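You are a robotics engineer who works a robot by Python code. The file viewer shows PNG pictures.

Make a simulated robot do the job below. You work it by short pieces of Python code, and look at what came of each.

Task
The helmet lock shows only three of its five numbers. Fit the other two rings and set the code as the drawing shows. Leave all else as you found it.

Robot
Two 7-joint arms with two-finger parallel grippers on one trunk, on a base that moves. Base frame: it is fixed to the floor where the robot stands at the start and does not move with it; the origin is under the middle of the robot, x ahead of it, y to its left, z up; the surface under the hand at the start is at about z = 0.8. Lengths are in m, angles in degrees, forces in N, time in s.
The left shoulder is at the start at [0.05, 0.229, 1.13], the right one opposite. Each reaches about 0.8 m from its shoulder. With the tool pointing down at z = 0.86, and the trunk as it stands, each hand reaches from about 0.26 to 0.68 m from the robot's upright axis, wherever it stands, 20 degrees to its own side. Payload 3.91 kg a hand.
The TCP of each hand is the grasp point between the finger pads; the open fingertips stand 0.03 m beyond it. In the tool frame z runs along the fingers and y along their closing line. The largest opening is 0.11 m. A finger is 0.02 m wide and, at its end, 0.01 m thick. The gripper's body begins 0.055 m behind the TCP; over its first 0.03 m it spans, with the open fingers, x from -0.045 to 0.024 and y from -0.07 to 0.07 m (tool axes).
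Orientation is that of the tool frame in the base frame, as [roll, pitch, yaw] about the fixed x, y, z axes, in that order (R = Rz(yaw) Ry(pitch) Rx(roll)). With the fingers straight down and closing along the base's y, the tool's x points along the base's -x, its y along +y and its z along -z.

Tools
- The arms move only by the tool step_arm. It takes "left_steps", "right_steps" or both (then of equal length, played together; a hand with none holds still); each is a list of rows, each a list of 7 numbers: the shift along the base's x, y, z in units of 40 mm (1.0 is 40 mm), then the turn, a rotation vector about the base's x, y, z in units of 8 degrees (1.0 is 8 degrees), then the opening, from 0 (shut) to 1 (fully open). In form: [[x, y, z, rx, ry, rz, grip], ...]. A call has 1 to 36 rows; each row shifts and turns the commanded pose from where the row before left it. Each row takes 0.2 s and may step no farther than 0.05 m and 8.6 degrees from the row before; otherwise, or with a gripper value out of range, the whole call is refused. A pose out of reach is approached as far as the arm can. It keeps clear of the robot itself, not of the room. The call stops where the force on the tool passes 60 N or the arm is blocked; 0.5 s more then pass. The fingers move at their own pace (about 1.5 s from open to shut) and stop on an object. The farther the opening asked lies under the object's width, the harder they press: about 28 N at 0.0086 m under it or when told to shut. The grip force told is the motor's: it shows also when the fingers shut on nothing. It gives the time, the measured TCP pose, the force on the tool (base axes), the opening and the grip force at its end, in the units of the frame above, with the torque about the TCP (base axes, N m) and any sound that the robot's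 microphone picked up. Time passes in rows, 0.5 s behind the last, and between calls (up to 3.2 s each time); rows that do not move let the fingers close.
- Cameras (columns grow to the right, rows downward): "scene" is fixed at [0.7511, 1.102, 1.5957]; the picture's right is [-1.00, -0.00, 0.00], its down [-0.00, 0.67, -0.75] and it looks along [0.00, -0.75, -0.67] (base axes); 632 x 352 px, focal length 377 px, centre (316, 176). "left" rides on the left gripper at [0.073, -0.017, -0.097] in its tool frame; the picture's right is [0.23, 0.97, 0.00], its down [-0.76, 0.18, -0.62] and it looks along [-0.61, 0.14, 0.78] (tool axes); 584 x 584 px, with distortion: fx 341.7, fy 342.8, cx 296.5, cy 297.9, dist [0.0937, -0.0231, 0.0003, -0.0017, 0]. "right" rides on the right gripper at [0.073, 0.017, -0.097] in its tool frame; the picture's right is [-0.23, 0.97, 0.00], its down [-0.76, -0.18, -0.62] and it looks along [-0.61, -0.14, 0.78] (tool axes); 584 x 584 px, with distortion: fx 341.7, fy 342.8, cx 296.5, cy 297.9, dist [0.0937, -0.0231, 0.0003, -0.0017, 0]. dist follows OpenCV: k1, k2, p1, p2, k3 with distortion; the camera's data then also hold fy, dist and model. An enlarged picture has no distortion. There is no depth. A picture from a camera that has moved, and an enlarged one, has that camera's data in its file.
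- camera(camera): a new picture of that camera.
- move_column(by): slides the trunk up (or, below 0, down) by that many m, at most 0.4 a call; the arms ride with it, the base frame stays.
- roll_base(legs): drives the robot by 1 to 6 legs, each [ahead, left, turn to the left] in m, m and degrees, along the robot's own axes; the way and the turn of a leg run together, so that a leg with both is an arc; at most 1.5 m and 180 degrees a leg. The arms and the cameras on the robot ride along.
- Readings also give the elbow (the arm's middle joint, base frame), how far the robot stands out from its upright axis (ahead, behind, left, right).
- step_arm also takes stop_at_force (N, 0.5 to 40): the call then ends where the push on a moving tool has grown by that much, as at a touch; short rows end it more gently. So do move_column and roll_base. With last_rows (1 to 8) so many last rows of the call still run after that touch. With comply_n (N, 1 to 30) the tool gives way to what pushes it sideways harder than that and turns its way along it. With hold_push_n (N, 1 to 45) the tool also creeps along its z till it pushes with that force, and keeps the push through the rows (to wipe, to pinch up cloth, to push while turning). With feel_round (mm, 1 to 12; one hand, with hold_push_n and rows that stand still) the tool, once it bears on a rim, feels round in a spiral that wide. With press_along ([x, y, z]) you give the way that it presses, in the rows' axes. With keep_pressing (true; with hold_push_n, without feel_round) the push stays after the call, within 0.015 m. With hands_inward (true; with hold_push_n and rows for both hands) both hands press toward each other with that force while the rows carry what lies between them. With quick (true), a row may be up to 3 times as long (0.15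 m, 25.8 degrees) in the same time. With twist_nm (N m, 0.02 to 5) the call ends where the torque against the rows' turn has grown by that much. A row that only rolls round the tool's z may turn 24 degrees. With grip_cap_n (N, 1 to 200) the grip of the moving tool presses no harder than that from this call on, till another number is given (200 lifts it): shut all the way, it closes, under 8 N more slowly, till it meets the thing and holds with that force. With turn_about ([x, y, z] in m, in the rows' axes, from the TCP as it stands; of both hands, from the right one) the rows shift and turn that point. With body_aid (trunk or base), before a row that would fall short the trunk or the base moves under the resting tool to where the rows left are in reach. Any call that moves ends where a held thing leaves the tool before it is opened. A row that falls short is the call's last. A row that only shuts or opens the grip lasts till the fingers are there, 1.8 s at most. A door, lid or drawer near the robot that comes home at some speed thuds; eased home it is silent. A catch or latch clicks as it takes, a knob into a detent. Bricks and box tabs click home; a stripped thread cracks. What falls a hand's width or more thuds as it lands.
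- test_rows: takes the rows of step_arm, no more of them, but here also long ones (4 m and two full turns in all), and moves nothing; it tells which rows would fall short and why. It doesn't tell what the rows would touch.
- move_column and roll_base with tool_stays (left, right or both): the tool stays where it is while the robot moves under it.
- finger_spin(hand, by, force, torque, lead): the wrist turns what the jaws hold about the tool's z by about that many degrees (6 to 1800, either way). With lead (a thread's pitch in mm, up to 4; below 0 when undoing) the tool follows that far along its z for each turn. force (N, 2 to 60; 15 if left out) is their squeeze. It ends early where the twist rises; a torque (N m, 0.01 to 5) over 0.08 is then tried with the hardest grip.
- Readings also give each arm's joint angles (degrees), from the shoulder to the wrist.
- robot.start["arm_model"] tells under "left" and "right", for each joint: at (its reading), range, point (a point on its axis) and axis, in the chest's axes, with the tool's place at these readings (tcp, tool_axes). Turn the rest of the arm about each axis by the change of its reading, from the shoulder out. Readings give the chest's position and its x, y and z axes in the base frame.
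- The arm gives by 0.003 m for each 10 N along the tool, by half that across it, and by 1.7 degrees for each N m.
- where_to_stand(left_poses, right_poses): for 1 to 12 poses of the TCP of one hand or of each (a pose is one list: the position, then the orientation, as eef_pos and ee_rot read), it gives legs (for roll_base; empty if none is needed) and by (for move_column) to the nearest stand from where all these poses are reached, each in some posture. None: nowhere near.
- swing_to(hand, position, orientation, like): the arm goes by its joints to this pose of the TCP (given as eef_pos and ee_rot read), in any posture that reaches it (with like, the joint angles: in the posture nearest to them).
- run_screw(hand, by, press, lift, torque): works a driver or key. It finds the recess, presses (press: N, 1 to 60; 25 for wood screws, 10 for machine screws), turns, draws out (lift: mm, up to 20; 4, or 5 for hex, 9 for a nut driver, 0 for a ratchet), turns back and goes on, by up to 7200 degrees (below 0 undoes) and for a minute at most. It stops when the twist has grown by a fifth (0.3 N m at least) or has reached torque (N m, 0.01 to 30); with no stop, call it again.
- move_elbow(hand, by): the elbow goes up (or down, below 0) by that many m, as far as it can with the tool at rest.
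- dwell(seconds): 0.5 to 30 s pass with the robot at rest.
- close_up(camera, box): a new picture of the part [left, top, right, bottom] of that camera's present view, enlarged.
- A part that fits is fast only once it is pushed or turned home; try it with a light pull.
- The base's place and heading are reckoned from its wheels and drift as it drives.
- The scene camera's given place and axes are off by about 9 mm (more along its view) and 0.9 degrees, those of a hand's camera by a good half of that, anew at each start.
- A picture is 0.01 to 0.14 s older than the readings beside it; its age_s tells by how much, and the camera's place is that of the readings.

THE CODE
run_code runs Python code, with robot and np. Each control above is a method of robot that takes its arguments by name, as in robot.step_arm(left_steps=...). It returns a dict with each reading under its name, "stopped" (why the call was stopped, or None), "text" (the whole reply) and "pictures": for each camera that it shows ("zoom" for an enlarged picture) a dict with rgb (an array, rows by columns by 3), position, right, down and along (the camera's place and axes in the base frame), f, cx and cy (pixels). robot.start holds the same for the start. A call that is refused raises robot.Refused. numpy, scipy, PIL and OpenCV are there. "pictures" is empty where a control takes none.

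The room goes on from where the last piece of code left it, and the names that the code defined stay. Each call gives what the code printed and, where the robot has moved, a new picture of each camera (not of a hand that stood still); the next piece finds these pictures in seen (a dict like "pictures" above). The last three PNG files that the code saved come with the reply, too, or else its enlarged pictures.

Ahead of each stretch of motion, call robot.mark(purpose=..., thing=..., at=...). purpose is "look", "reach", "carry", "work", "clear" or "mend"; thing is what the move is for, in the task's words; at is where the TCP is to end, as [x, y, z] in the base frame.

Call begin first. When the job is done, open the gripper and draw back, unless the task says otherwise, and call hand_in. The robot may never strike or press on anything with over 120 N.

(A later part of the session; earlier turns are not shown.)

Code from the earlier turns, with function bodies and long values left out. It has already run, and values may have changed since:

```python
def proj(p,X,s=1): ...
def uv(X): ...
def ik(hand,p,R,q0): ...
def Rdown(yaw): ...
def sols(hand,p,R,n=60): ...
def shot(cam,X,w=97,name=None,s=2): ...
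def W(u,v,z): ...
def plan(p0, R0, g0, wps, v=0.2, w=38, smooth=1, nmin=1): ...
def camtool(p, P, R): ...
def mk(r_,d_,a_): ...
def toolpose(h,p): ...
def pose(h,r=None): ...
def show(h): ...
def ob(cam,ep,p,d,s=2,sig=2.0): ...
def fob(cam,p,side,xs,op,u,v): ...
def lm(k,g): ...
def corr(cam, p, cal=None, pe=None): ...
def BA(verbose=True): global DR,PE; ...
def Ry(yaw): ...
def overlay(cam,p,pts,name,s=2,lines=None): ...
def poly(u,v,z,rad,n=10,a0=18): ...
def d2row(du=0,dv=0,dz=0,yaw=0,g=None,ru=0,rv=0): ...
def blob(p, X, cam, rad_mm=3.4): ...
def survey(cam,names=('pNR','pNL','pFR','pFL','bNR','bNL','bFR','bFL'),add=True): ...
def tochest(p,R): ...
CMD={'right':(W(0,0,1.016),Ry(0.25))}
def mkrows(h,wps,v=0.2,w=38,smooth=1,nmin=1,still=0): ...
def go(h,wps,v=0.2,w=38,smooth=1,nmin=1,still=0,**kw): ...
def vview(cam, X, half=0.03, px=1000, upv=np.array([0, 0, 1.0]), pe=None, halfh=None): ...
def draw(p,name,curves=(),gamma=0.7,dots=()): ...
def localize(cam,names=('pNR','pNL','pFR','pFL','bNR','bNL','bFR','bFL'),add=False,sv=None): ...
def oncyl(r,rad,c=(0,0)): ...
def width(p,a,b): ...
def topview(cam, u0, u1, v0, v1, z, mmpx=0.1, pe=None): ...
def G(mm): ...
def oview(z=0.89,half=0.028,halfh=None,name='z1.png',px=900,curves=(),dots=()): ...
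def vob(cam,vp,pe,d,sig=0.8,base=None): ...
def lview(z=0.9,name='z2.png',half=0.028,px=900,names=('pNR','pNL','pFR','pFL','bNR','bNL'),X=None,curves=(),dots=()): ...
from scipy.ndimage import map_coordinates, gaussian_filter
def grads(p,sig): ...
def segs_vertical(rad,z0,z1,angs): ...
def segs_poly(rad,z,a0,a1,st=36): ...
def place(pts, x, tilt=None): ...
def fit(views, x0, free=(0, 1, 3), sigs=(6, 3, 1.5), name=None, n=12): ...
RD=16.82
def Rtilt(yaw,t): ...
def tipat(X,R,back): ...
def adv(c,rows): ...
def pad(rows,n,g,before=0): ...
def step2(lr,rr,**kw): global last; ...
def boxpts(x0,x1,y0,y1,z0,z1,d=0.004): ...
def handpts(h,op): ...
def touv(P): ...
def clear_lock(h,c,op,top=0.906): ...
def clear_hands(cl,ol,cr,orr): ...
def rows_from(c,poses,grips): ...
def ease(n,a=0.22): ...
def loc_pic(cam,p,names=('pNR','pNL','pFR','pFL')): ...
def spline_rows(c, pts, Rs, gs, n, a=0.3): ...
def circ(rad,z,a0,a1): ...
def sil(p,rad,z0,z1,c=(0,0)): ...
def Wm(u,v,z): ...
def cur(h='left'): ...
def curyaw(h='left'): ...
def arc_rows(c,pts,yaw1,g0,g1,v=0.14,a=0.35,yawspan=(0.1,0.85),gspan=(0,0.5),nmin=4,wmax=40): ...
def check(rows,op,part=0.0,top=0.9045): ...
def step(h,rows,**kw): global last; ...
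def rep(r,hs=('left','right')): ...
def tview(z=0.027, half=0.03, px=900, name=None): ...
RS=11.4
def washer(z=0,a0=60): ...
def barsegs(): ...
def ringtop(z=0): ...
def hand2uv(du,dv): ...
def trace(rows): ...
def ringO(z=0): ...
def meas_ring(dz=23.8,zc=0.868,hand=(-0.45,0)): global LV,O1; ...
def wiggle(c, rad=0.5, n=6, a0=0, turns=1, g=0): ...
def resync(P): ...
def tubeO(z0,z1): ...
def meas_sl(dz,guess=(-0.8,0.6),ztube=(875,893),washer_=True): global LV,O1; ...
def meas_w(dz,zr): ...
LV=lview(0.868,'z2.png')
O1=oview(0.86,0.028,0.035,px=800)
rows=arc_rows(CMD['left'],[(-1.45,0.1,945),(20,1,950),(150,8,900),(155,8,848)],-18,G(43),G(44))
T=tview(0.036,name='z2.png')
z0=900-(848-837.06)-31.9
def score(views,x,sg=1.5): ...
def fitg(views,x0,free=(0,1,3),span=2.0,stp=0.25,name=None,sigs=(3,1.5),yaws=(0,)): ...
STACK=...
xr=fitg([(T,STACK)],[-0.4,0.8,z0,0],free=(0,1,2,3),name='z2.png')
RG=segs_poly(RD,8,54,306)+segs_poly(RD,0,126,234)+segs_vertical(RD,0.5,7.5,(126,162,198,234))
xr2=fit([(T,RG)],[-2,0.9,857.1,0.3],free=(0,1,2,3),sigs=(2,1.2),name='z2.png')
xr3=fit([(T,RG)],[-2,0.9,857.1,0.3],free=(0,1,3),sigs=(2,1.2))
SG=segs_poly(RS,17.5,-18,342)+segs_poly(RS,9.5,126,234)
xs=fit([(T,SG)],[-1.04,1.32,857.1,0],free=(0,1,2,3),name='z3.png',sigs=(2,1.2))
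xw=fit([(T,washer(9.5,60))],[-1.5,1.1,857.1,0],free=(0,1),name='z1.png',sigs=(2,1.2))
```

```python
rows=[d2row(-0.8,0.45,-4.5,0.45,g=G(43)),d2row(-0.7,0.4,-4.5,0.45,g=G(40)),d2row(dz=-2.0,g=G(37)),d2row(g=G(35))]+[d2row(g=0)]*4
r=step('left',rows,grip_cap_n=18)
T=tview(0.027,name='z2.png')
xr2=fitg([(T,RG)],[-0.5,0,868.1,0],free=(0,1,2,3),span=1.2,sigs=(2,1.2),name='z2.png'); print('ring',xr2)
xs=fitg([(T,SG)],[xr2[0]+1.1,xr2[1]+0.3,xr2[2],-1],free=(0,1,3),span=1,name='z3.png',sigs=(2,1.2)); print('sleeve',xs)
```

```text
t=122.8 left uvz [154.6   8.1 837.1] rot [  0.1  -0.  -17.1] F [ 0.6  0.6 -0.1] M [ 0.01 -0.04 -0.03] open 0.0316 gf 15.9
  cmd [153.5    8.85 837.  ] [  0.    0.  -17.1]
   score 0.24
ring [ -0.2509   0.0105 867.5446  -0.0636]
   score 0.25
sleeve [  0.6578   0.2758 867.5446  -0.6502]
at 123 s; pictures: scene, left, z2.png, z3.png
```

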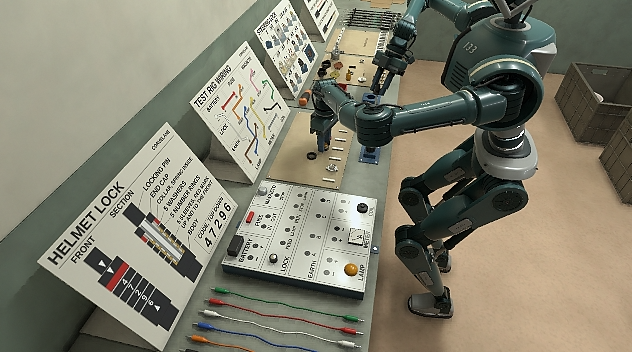

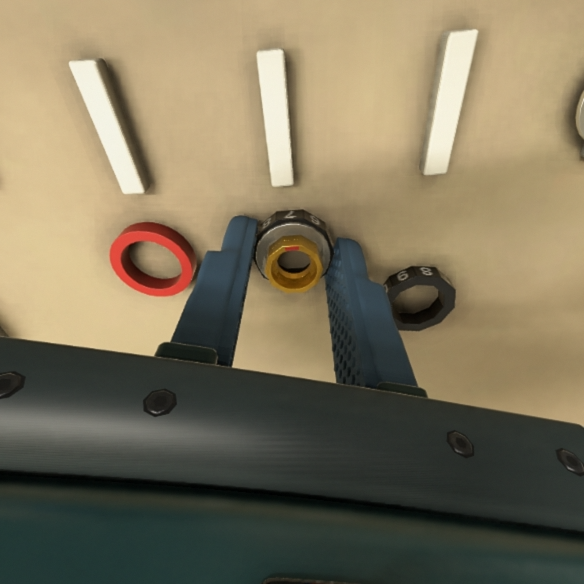

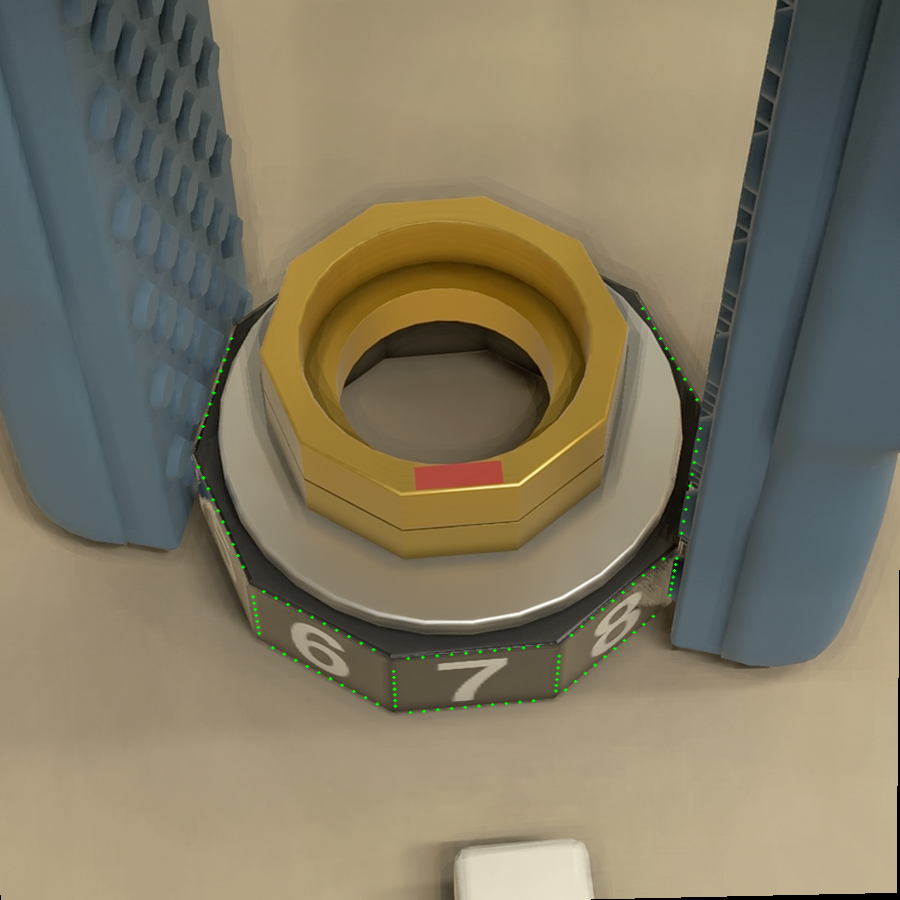

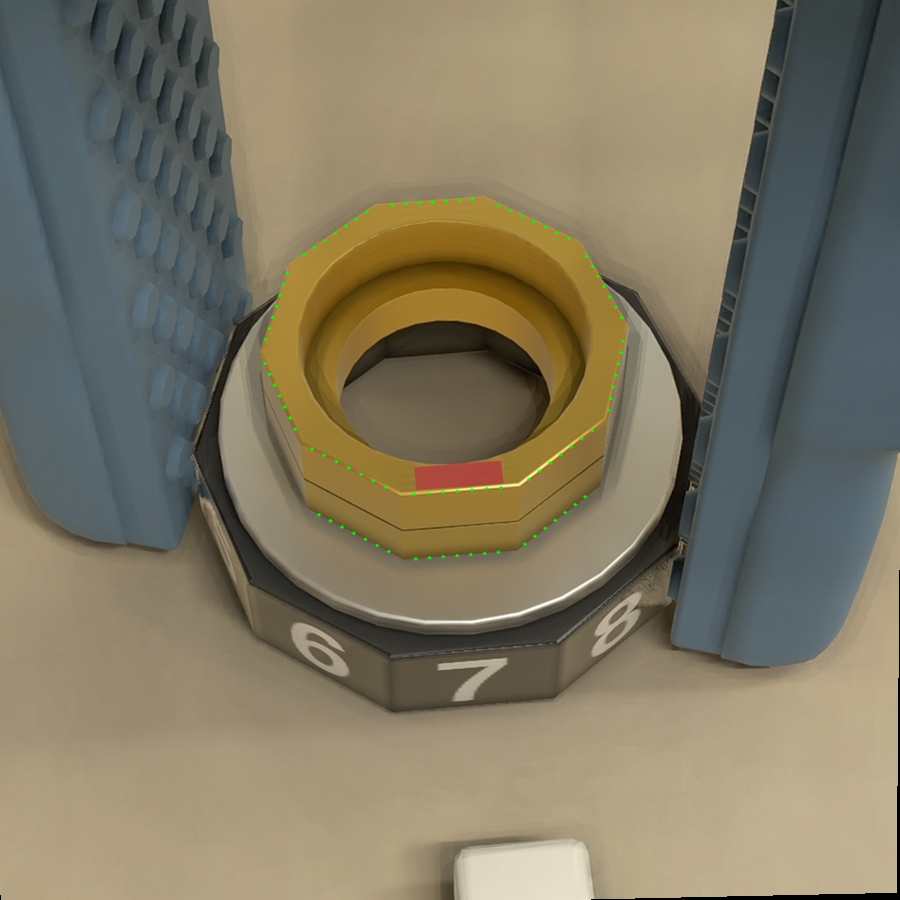

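```python
robot.mark(purpose='carry',thing='ring 2 with washer and sleeve 1 onto the lock',at=list(Wm(-1.3,0,898)))
c=cur()
rows=arc_rows(CMD['left'],[(c[0],c[1],880),(100,6,950),(-1.9,-0.3,958),(-1.9,-0.3,940)],-15.8,0,0,v=0.12)
check(rows,0.0316,part=0.0025); trace(rows)
rows2=[d2row(dz=-3.5,g=0),d2row(dz=-3.5,g=0),d2row(dz=-2.5,g=0),d2row(dz=-1.5,g=0)]
```

```text
clear lock,stand,bench,panel,hands,part [  5.5  91.    4.3 134.7  94.9  17.3] rows 15
[[153, 9, 839], [153, 9, 846], [153, 9, 858], [151, 9, 874], [142, 8, 893], [128, 8, 913], [112, 7, 931], [91, 5, 944], [68, 4, 951], [44, 3, 954], [23, 1, 955], [7, 0, 954], [-2, 0, 949], [-2, 0, 942], [-2, 0, 940]]
at 123 s; pictures: scene
```

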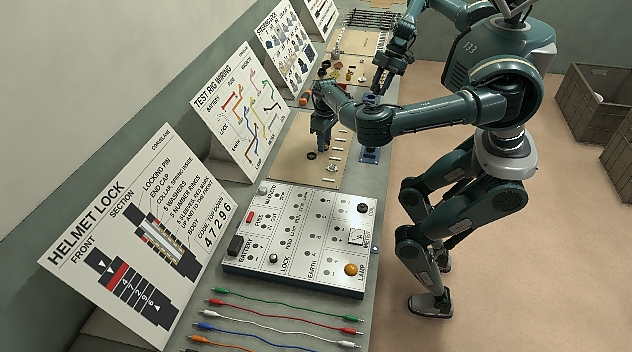

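```python
r=step('left',rows+[d2row(dz=-2.5,g=0),d2row(dz=-3,g=0),d2row(dz=-3,g=0),d2row(dz=-2.0,g=0)])
def meas_stack(ztube=(878,890),dzr=32.45,guess=(0.66,0.28)):
    global LV,O1
    pe,P,R=localize('left',('pNR','pNL','pFR','pFL','bNR','bNL')); h=uv(P)*1000
    LV=vview('left',Wm(0,0,h[2]-dzr+4),0.03,900,pe=pe); LV['P']=P
    O1=oview((h[2]-42)/1000,0.028,0.035,px=800)
    y=curyaw()+18
    xr=fit([(LV,RG)],[h[0]-0.25,h[1],h[2]-dzr,y],free=(0,1,3),sigs=(2,1.2)); print('ring L',xr)
    xs=fitg([(LV,segs_poly(RS,17.5,-18,342) if h[2]>915 else segs_poly(RS,17.5,54,306)+segs_poly(RS,9.5,126,234))],[h[0]+guess[0],h[1]+guess[1],h[2]-dzr,y-0.6],free=(0,1,3),span=1,name='z2.png',sigs=(2,1.2)); print('sleeve L',xs)
    xo=fit([(O1,ringO(8))],[xr[0],xr[1],h[2]-dzr+0.5,y],free=(0,2),name='z1.png',sigs=(4,2,1.5)); print('ring O',xo)
    return xr,xs
xr,xs=meas_stack()
```

```text
t=127.0 left uvz [ -0.5  -1.  929.5] rot [  0.1  -0.1 -15.7] F [-0.2  0.7  0.7] M [-0.05  0.01 -0.03] open 0.0316 gf 15.9
  cmd [ -1.9  -0.3 929.5] [  0.    0.  -15.8]
  pNR [ 3.2 10.6] 1.06;  pNL [ 3. 10.] 1.06;  pFR [3.  9.2] 0.99;  pFL [3.1 8.9] 1.0;  bNL [4.5 6.6] 1.09;
  seen left [ -0.37  -0.87 929.16] [ -0.    -0.15 -15.64] res 0.3 n 5
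  pNR [-5.1 -3.6] 1.12;  pNL [-5.1 -3. ] 1.14;  pFR [-3.2 -3. ] 1.02;  bNR [ 1. -2.] 0.92;
  seen right [   3.11 -211.74  946.05] [ 13.27 -25.86  52.46] res 0.7 n 4
ring L [ -0.532   -0.6689 896.7109   1.8937]
   score 0.29
sleeve L [  0.3667  -0.6082 896.7109   1.3411]
ring O [ -0.3899  -0.6689 897.3902   2.2   ]
at 127 s; pictures: scene, left, z2.png, z1.png
```

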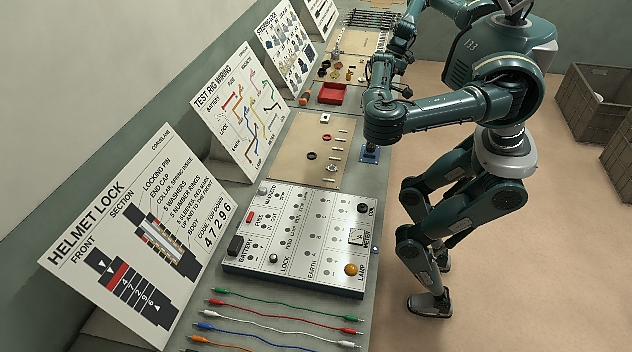

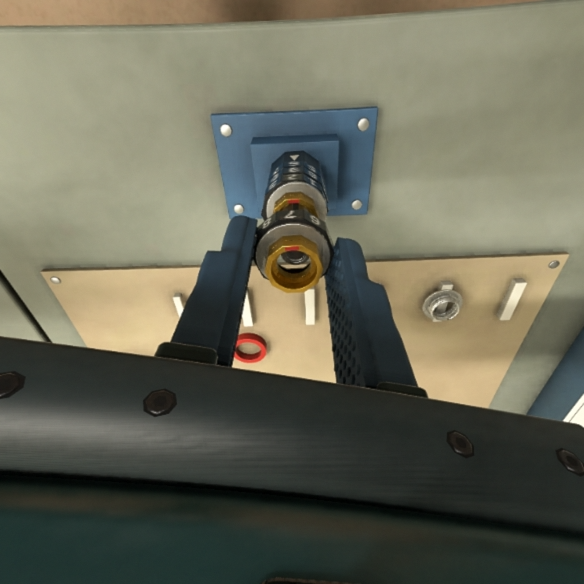

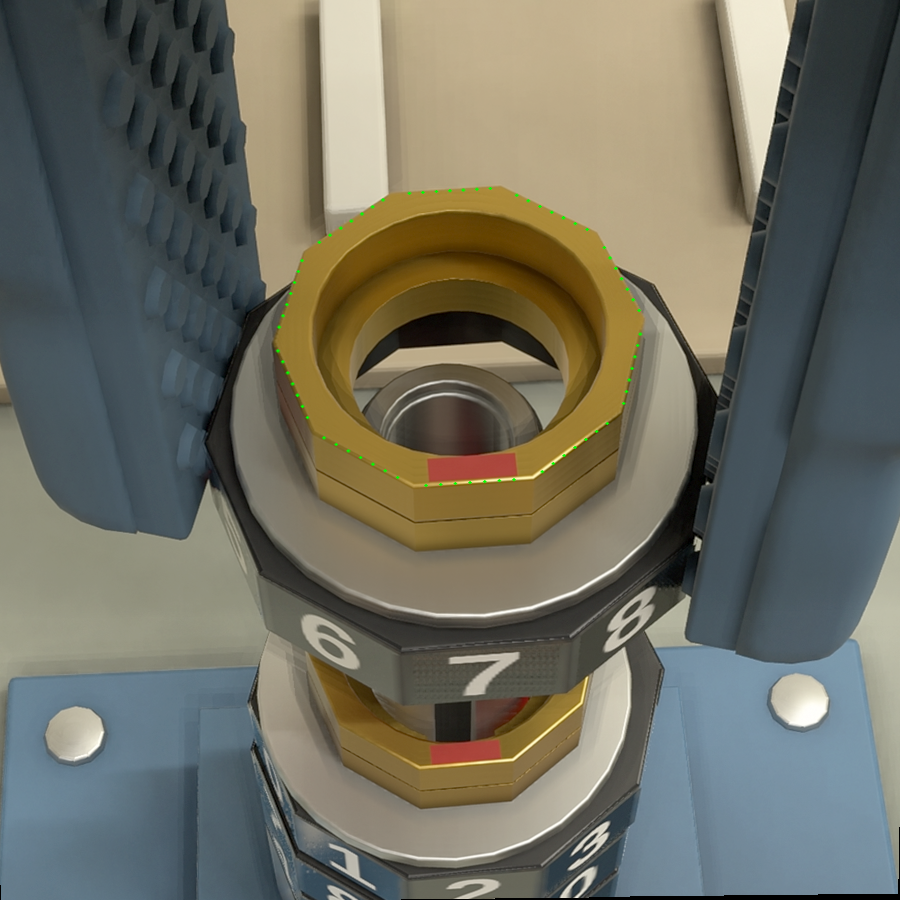

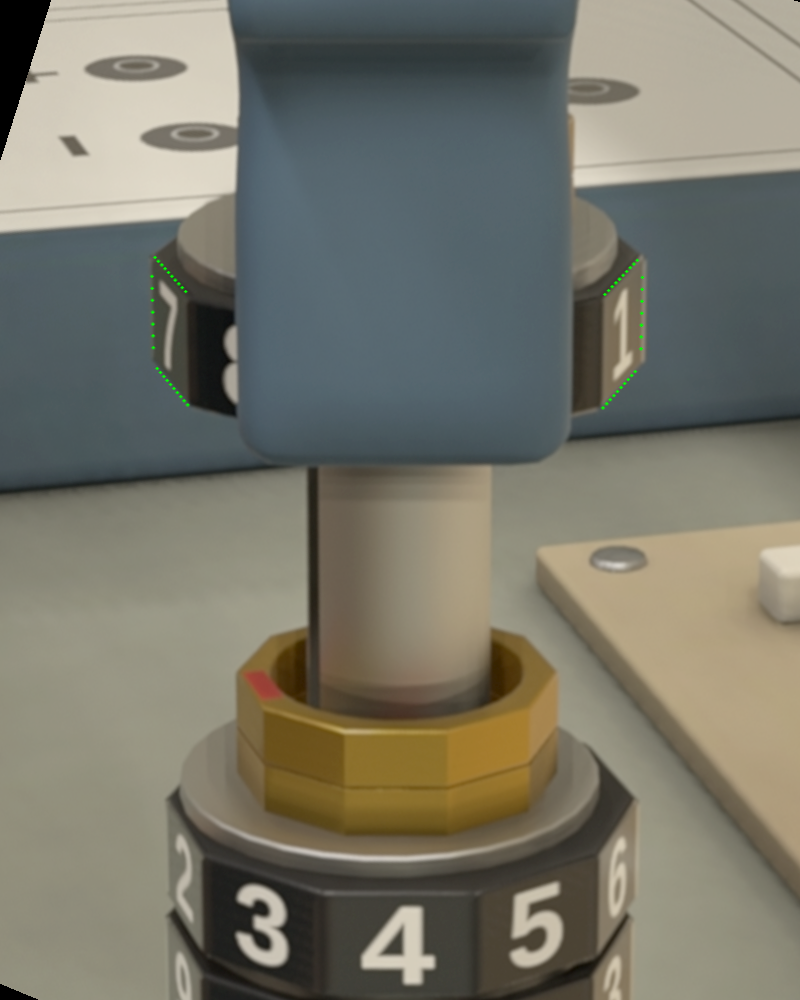

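```python
r=step('left',[d2row(-0.35,0.35,-1.2,g=0),d2row(-0.25,0.25,-1.1,g=0)],stop_at_force=3)
xr,xs=meas_stack(guess=(0.74,0.26))
```

```text
t=127.7 left uvz [ -1.9   0.4 925.7] rot [  0.1  -0.1 -15.7] F [-0.2 -0.1 -0.3] M [-0.01  0.02  0.  ] open 0.0316 gf 15.4
  cmd [ -2.5   0.3 927.2] [  0.    0.  -15.8]
  pNR [11.1  5.9] 1.07;  pNL [10.8  6.4] 1.05;  pFR [9.  3.9] 0.97;  pFL [9.4 5.6] 1.0;  bNL [10.3  5.6] 1.07;
  seen left [ -1.43  -0.1  926.59] [  0.01  -0.18 -15.63] res 0.9 n 5
  pNR [-5.8 -3.1] 1.11;  pNL [-5.9 -2.6] 1.14;  pFR [-3.8 -2.4] 1.01;  bNR [ 0.5 -1.5] 0.92;
  seen right [   3.14 -211.71  946.02] [ 13.28 -25.86  52.46] res 0.8 n 4
ring L [ -1.6849   0.0577 894.1361   3.8572]
   score 0.29
sleeve L [ -0.582    0.0946 894.1361   1.9433]
ring O [ -1.5741   0.0577 895.0101   2.2   ]
at 128 s; pictures: scene, z2.png, z1.png
```

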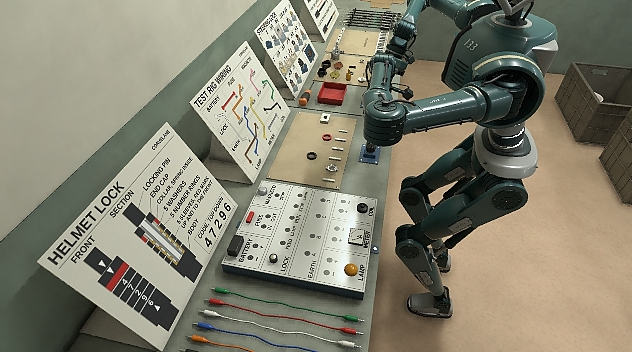

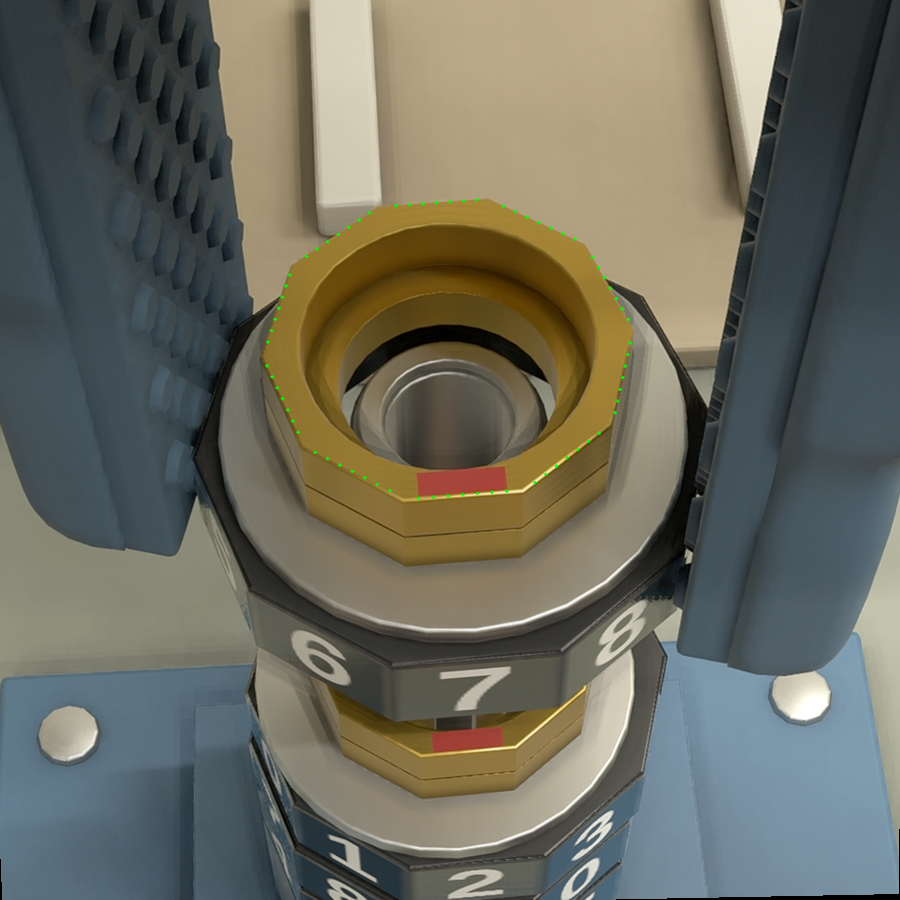

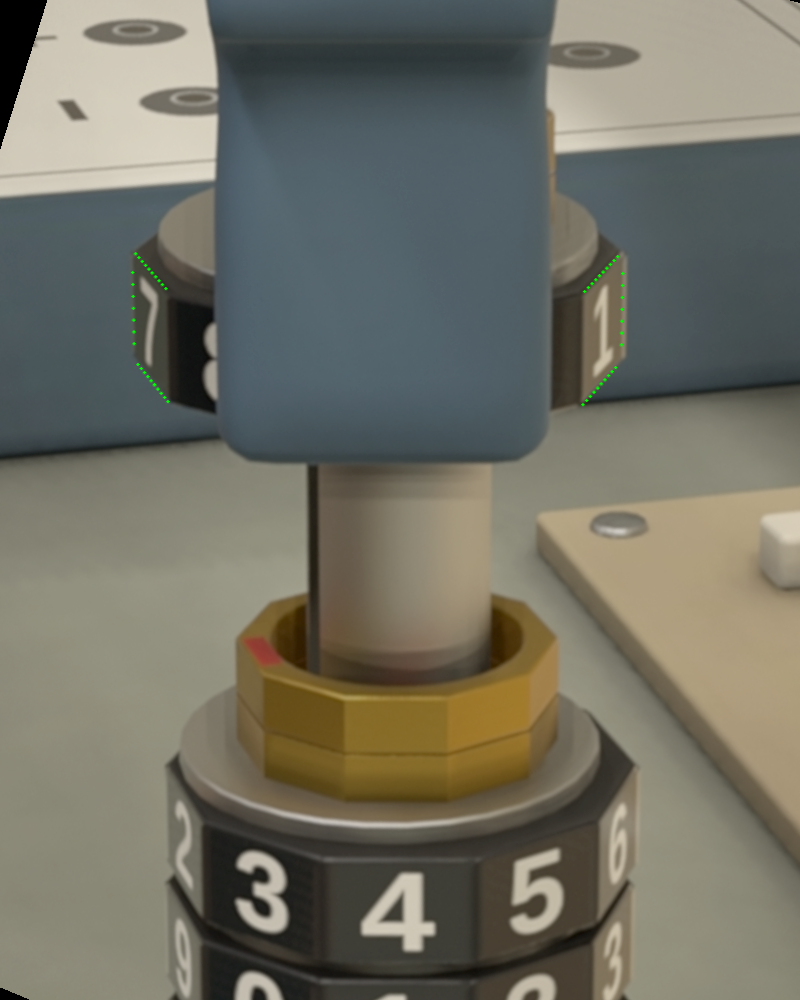

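```python
r=step('left',[d2row(0.25,0,-1.2,g=0)]+[d2row(dz=-1.5,g=0)]*3,stop_at_force=3)
xr,xs=meas_stack(guess=(0.8,0.22))
```

```text
t=128.9 left uvz [ -0.7  -1.2 920.9] rot [  0.1  -0.1 -15.7] F [ 0.4 -0.2  0. ] M [-0.   -0.04 -0.01] open 0.0316 gf 16.6
  cmd [ -2.25   0.3  921.5 ] [  0.    0.  -15.8]
  pNR [-0.8 -1. ] 1.05;  pNL [ 4.2 -2. ] 1.06;  pFL [4.  0.8] 0.98;  bNR [-2.5  3.8] 1.04;  bNL [10.8  1.3] 1.08;
  seen left [ -1.07  -1.06 920.78] [  0.    -0.11 -15.64] res 0.2 n 5
  pNR [-5.7 -3.1] 1.12;  pNL [-5.5 -2.5] 1.13;  pFR [-3.6 -2.4] 1.01;  bNR [ 0.8 -1.4] 0.93;
  seen right [   3.13 -211.73  946.04] [ 13.27 -25.86  52.46] res 0.8 n 4
ring L [ -1.339   -0.8979 888.3343   4.3871]
   score 0.28
sleeve L [  0.0336  -0.3585 888.3343   1.5321]
ring O [ -1.1818  -0.8979 889.1388   2.2   ]
at 129 s; pictures: scene, left, z2.png, z1.png
```

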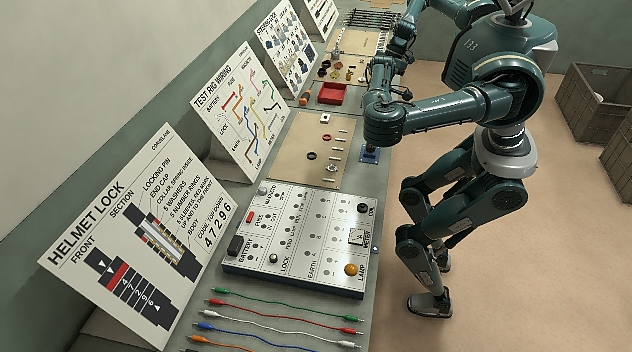

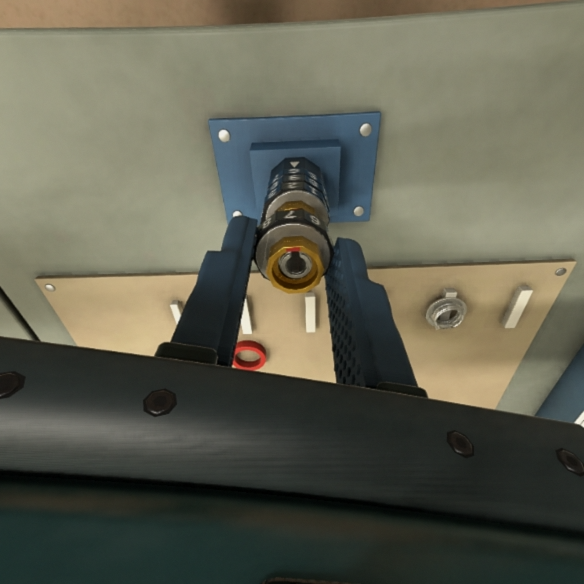

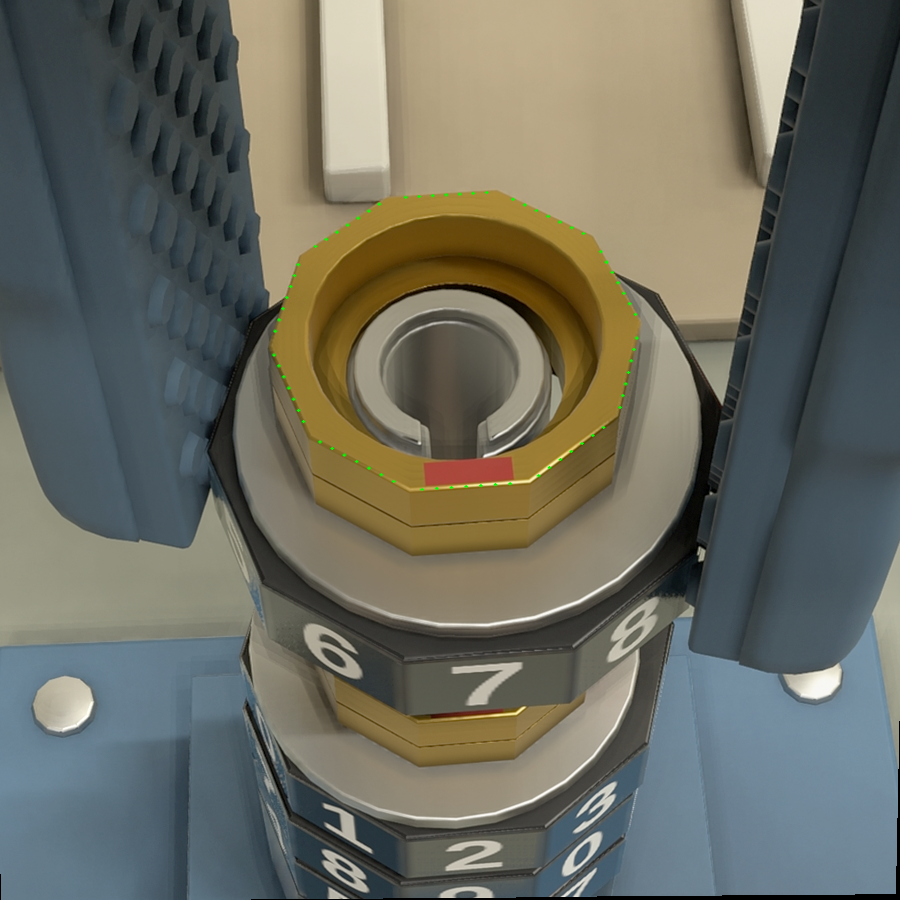

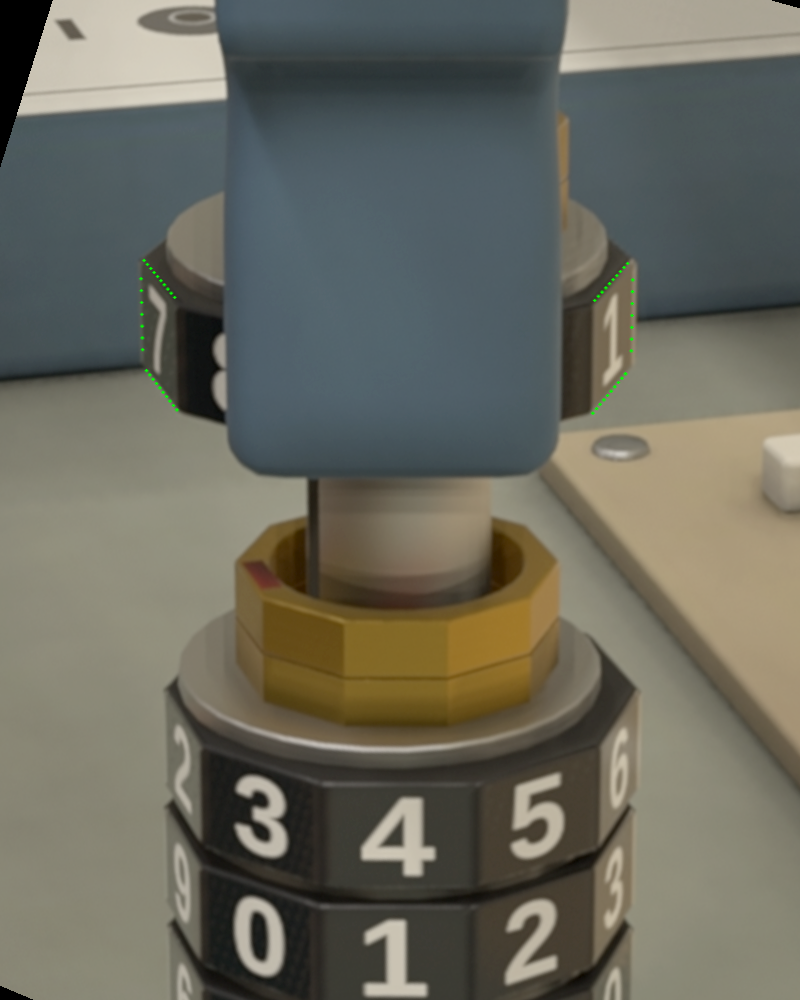

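```python
rows=[d2row(0.3,0.0,-3.5,g=0),d2row(0.3,0,-4,g=0),d2row(0.3,0,-3.3,g=0),d2row(dz=-1.7,g=0)]
r=step('left',rows,stop_at_force=3)
xr,xs=meas_stack(guess=(0.4,0.2))
h=uv(LV['P'])*1000
xr=fitg([(LV,RG)],[h[0]-0.25,h[1],h[2]-32.45,2.2],free=(0,1,3),span=0.75,sigs=(2,1.2),name='z3.png'); print(xr)
```

```text
t=130.0 left uvz [ -0.9  -1.  907.7] rot [  0.1  -0.1 -15.7] F [-0.1  0.1  0.7] M [0.01 0.02 0.03] open 0.0316 gf 15.7
  cmd [ -1.35   0.3  909.  ] [  0.    0.  -15.8]
  pNR [ 2.8 -1.7] 1.04;  pNL [ 3.9 -2.1] 1.05;  pFL [ 3.4 -1.1] 0.98;  bNL [ 4.7 -1.8] 1.09;
  seen left [ -0.23  -0.89 908.25] [  0.02  -0.07 -15.64] res 0.2 n 4
  pNR [-5.2 -3.1] 1.13;  pNL [-5.4 -2.5] 1.15;  pFR [-3.4 -2.5] 1.01;  bNR [ 1.1 -1.5] 0.92;
  seen right [   3.18 -211.76  946.01] [ 13.28 -25.86  52.46] res 0.8 n 4
ring L [ -0.2817  -0.7732 875.7983   3.2211]
   score 0.29
sleeve L [  0.1243   0.1047 875.7983   2.3116]
ring O [ -0.3898  -0.7732 876.5683   2.2   ]
   score 0.21
[ -0.6572  -0.6469 875.7983   2.5882]
at 130 s; pictures: scene, left, z2.png, z1.png, z3.png
```

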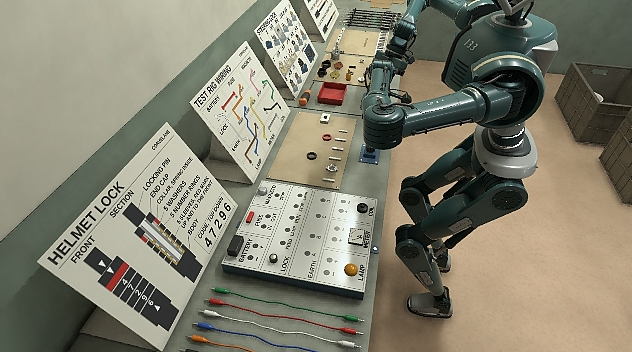

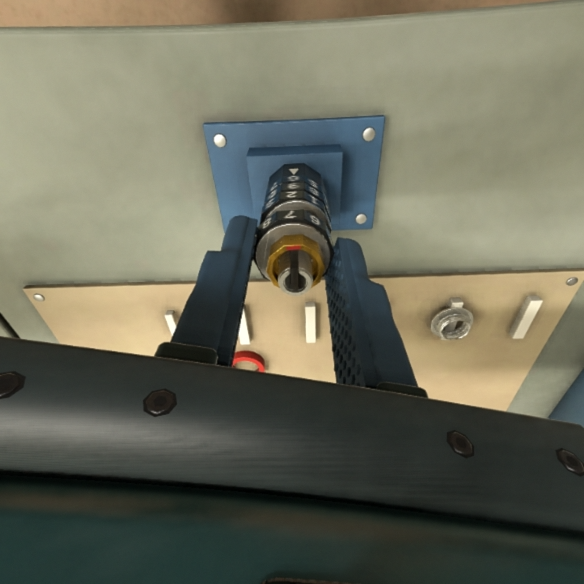

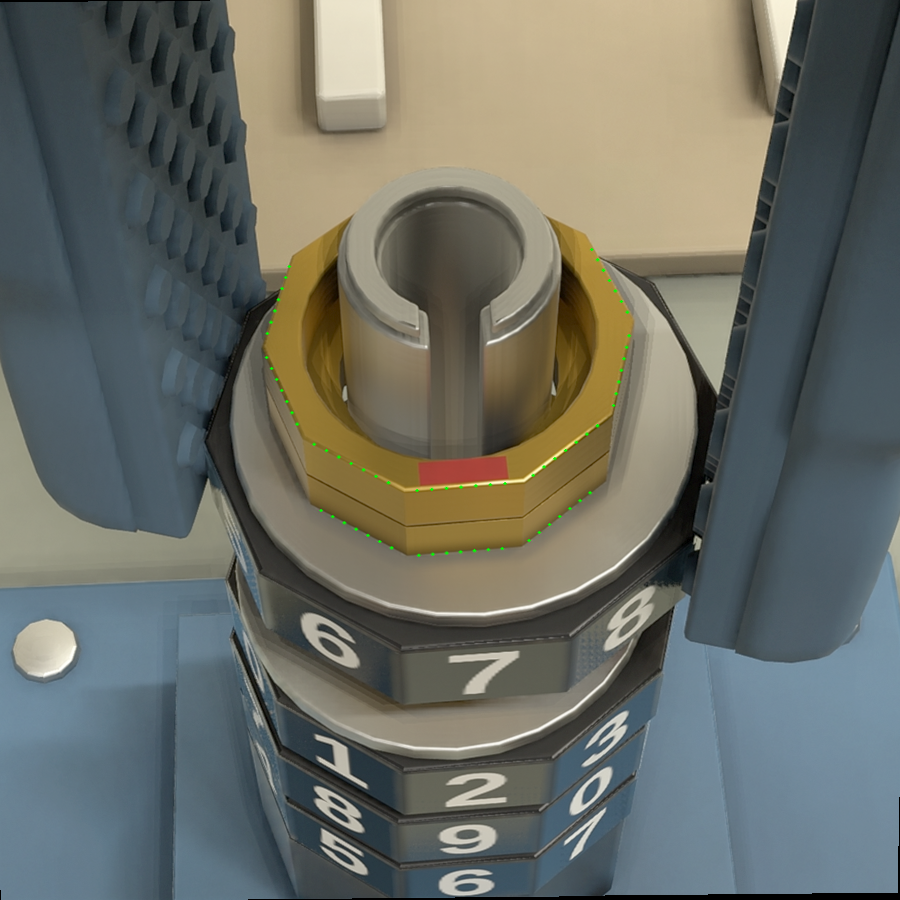

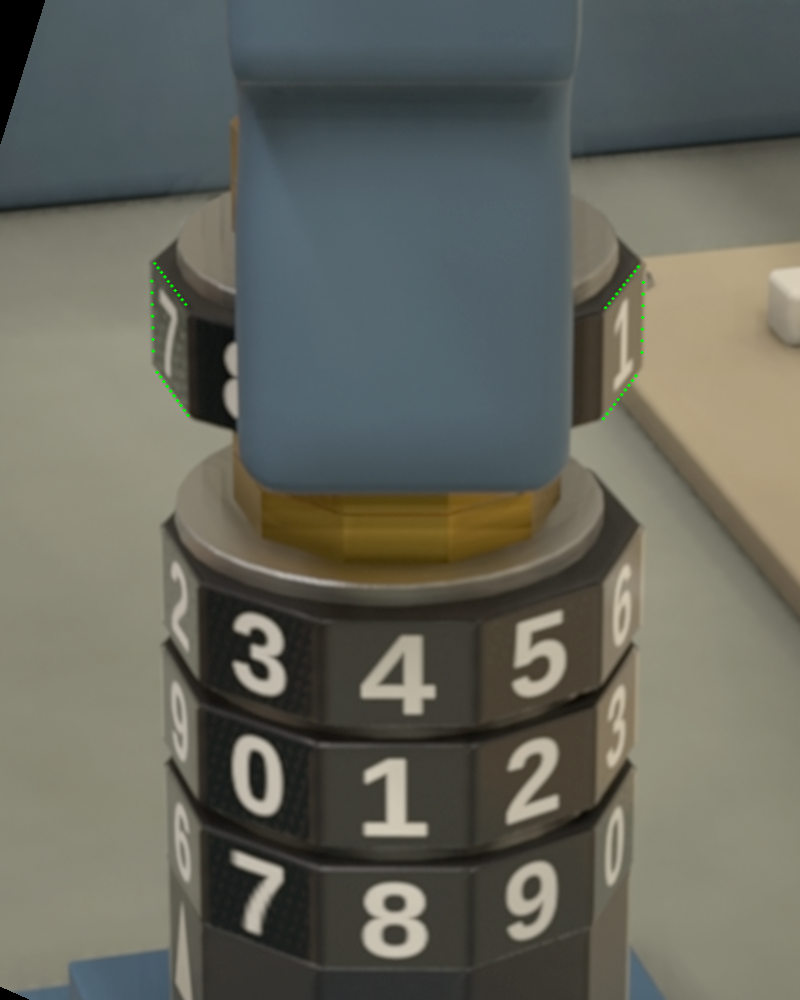

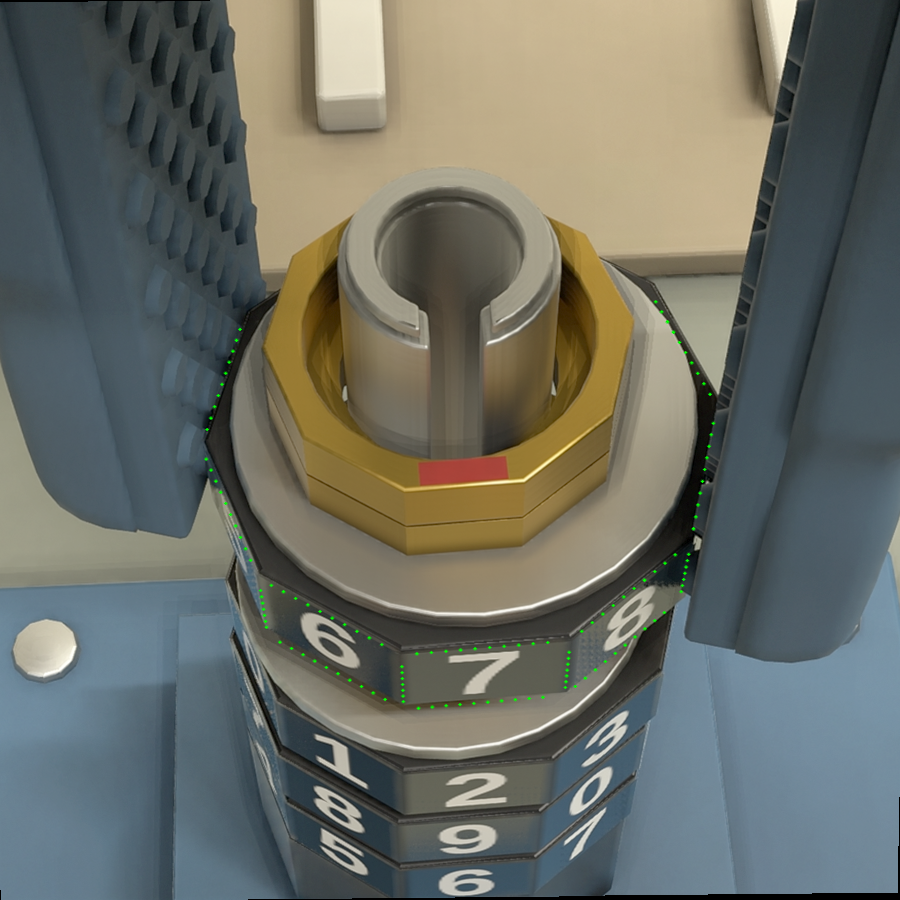

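```python
r=step('left',wiggle((-1.35,0.65),0.45,6,90),hold_push_n=2)
print(r['text'][-600:])
xr,xs=meas_stack(guess=(0.3,0.2))
```

```text
t=132.0 left uvz [  0.1  -0.2 902. ] rot [  0.1  -0.1 -15.7] F [ 0.3  1.2 -0.5] M [ 0.02 -0.03 -0.02] open 0.0316 gf 15.9
  cmd [ -1.35   0.65 909.  ] [  0.    0.  -15.8]
ef_pos: [0.5196, -0.097, 0.9463]
right_ee_rot: [179.7, 28.0, -138.8]
right_force: [0.6, 0.5, 0.3]
right_moment: [0.02, 0.0, 0.02]
right_opening: 0.0314
right_gripper_force: 27.8
right_joint angles: [97.6, 56.9, -103.8, 138.9, -107.5, 57.6, -147.2]
right_elbow: [0.3273, -0.4247, 1.1581]
left joints allow a turn about the tool's z of: [240.0, -100.0]
trunk travel left (down, up): [-0.357, 0.146]
robot x, y, heading: [0.2054, 0.0945, -12.8]
stands out: [0.392, 0.295, 0.454, 0.541]
chest position: [0.2044, 0.0932, 1.1362]
chest axes: [[0.9749, -0.2224, 0.0], [0.2224, 0.9749, 0.0], [0.0, 0.0, 1.0]]
  pNR [  1.3 -11.9] 1.05;  pNL [  6.7 -10.9] 1.05;  pFL [ 5.  -6.7] 0.98;  bNR [-4.8 -6.6] 1.06;  bNL [ 9.1 -3.4] 1.1;
  seen left [  0.14  -0.27 902.54] [  0.01  -0.14 -15.63] res 0.3 n 5
  pNR [-5.4 -3. ] 1.12;  pNL [-5.4 -2.5] 1.15;  pFR [-3.4 -2.4] 1.01;  bNR [ 1.  -1.5] 0.93;
  seen right [   3.17 -211.75  946.03] [ 13.27 -25.86  52.46] res 0.8 n 4
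ring L [ -0.4566  -0.0954 870.0879   4.5798]
   score 0.29
sleeve L [  0.1789   0.141  870.0879   2.1776]
ring O [  0.0064  -0.0954 870.9018   2.2   ]
at 132 s; pictures: scene, left, z2.png, z1.png
```

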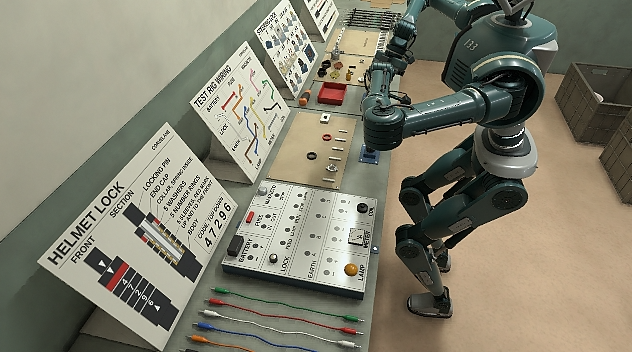

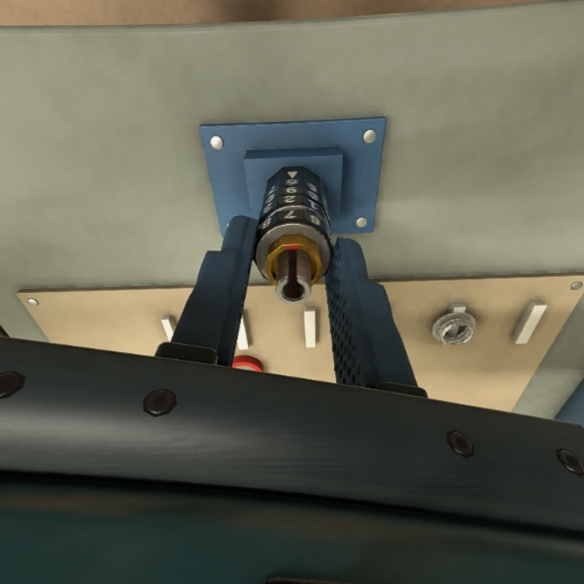

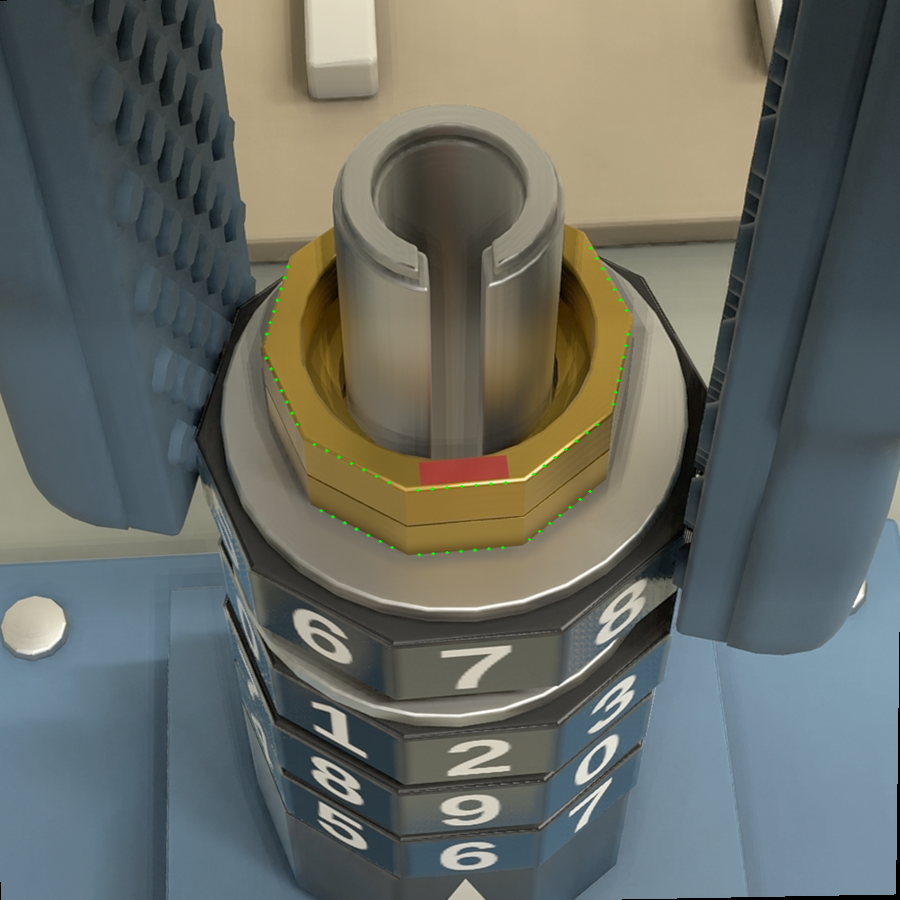

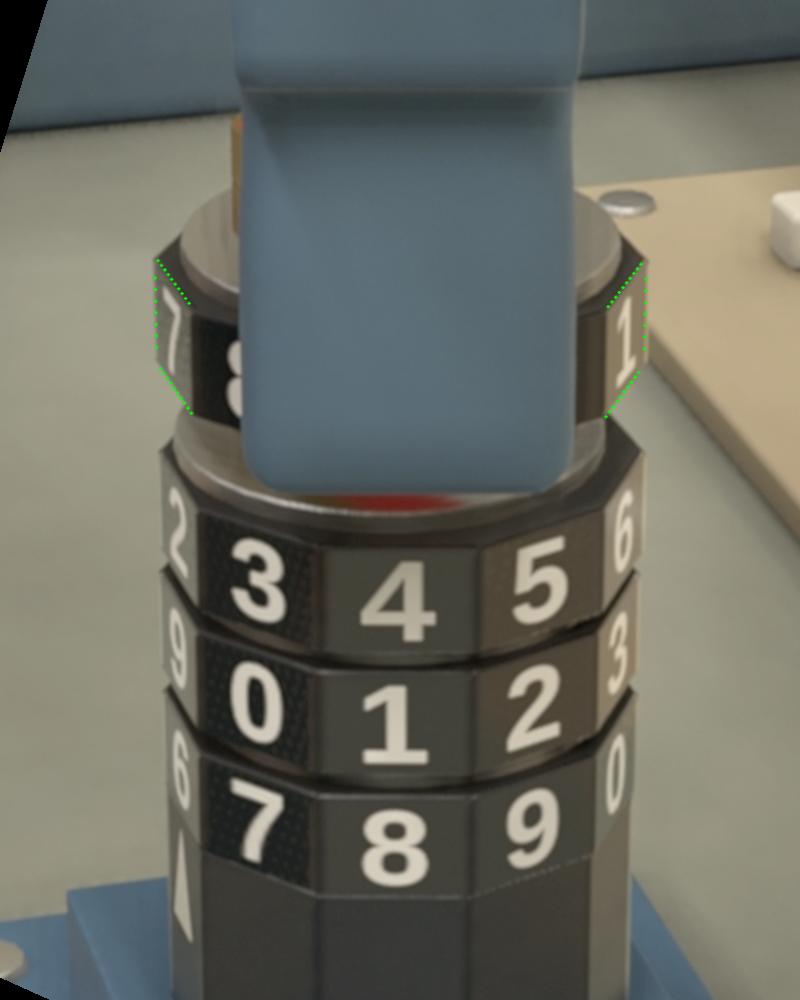

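```python
resync(LV['P'])
r=step('left',[d2row(-0.1,0,-1.2,-0.7,g=0)]*3+[d2row(dz=-1.0,g=0)]*2,stop_at_force=3)
xr,xs=meas_stack(guess=(0.2,0.2))
```

```text
t=133.4 left uvz [ -0.7   0.  897.9] rot [  0.1  -0.2 -17.7] F [-0.   0.6  3.5] M [ 0.02 -0.01 -0.02] open 0.0316 gf 16.3
  cmd [ -1.65   0.65 896.94] [  0.    0.  -17.9]
  pNR [5.8 3. ] 1.05;  pNL [6.4 2.6] 1.05;  pFL [5.9 3.1] 0.98;
  seen left [ -0.07  -0.24 897.78] [  0.09  -0.13 -17.7 ] res 0.2 n 3
  pNR [-5.4 -2.8] 1.12;  pNL [-5.3 -2.3] 1.16;  pFR [-3.5 -2.2] 1.01;  bNR [ 0.8 -1.3] 0.93;
  seen right [   3.06 -211.73  946.11] [ 13.26 -25.87  52.46] res 0.8 n 4
ring L [ -0.1104  -0.0659 865.3255   0.4715]
   score 0.31
sleeve L [ -0.008    0.1693 865.3255  -0.0215]
ring O [ -0.2547  -0.0659 866.0899   0.1   ]
at 133 s; pictures: scene, left, z2.png, z1.png
```

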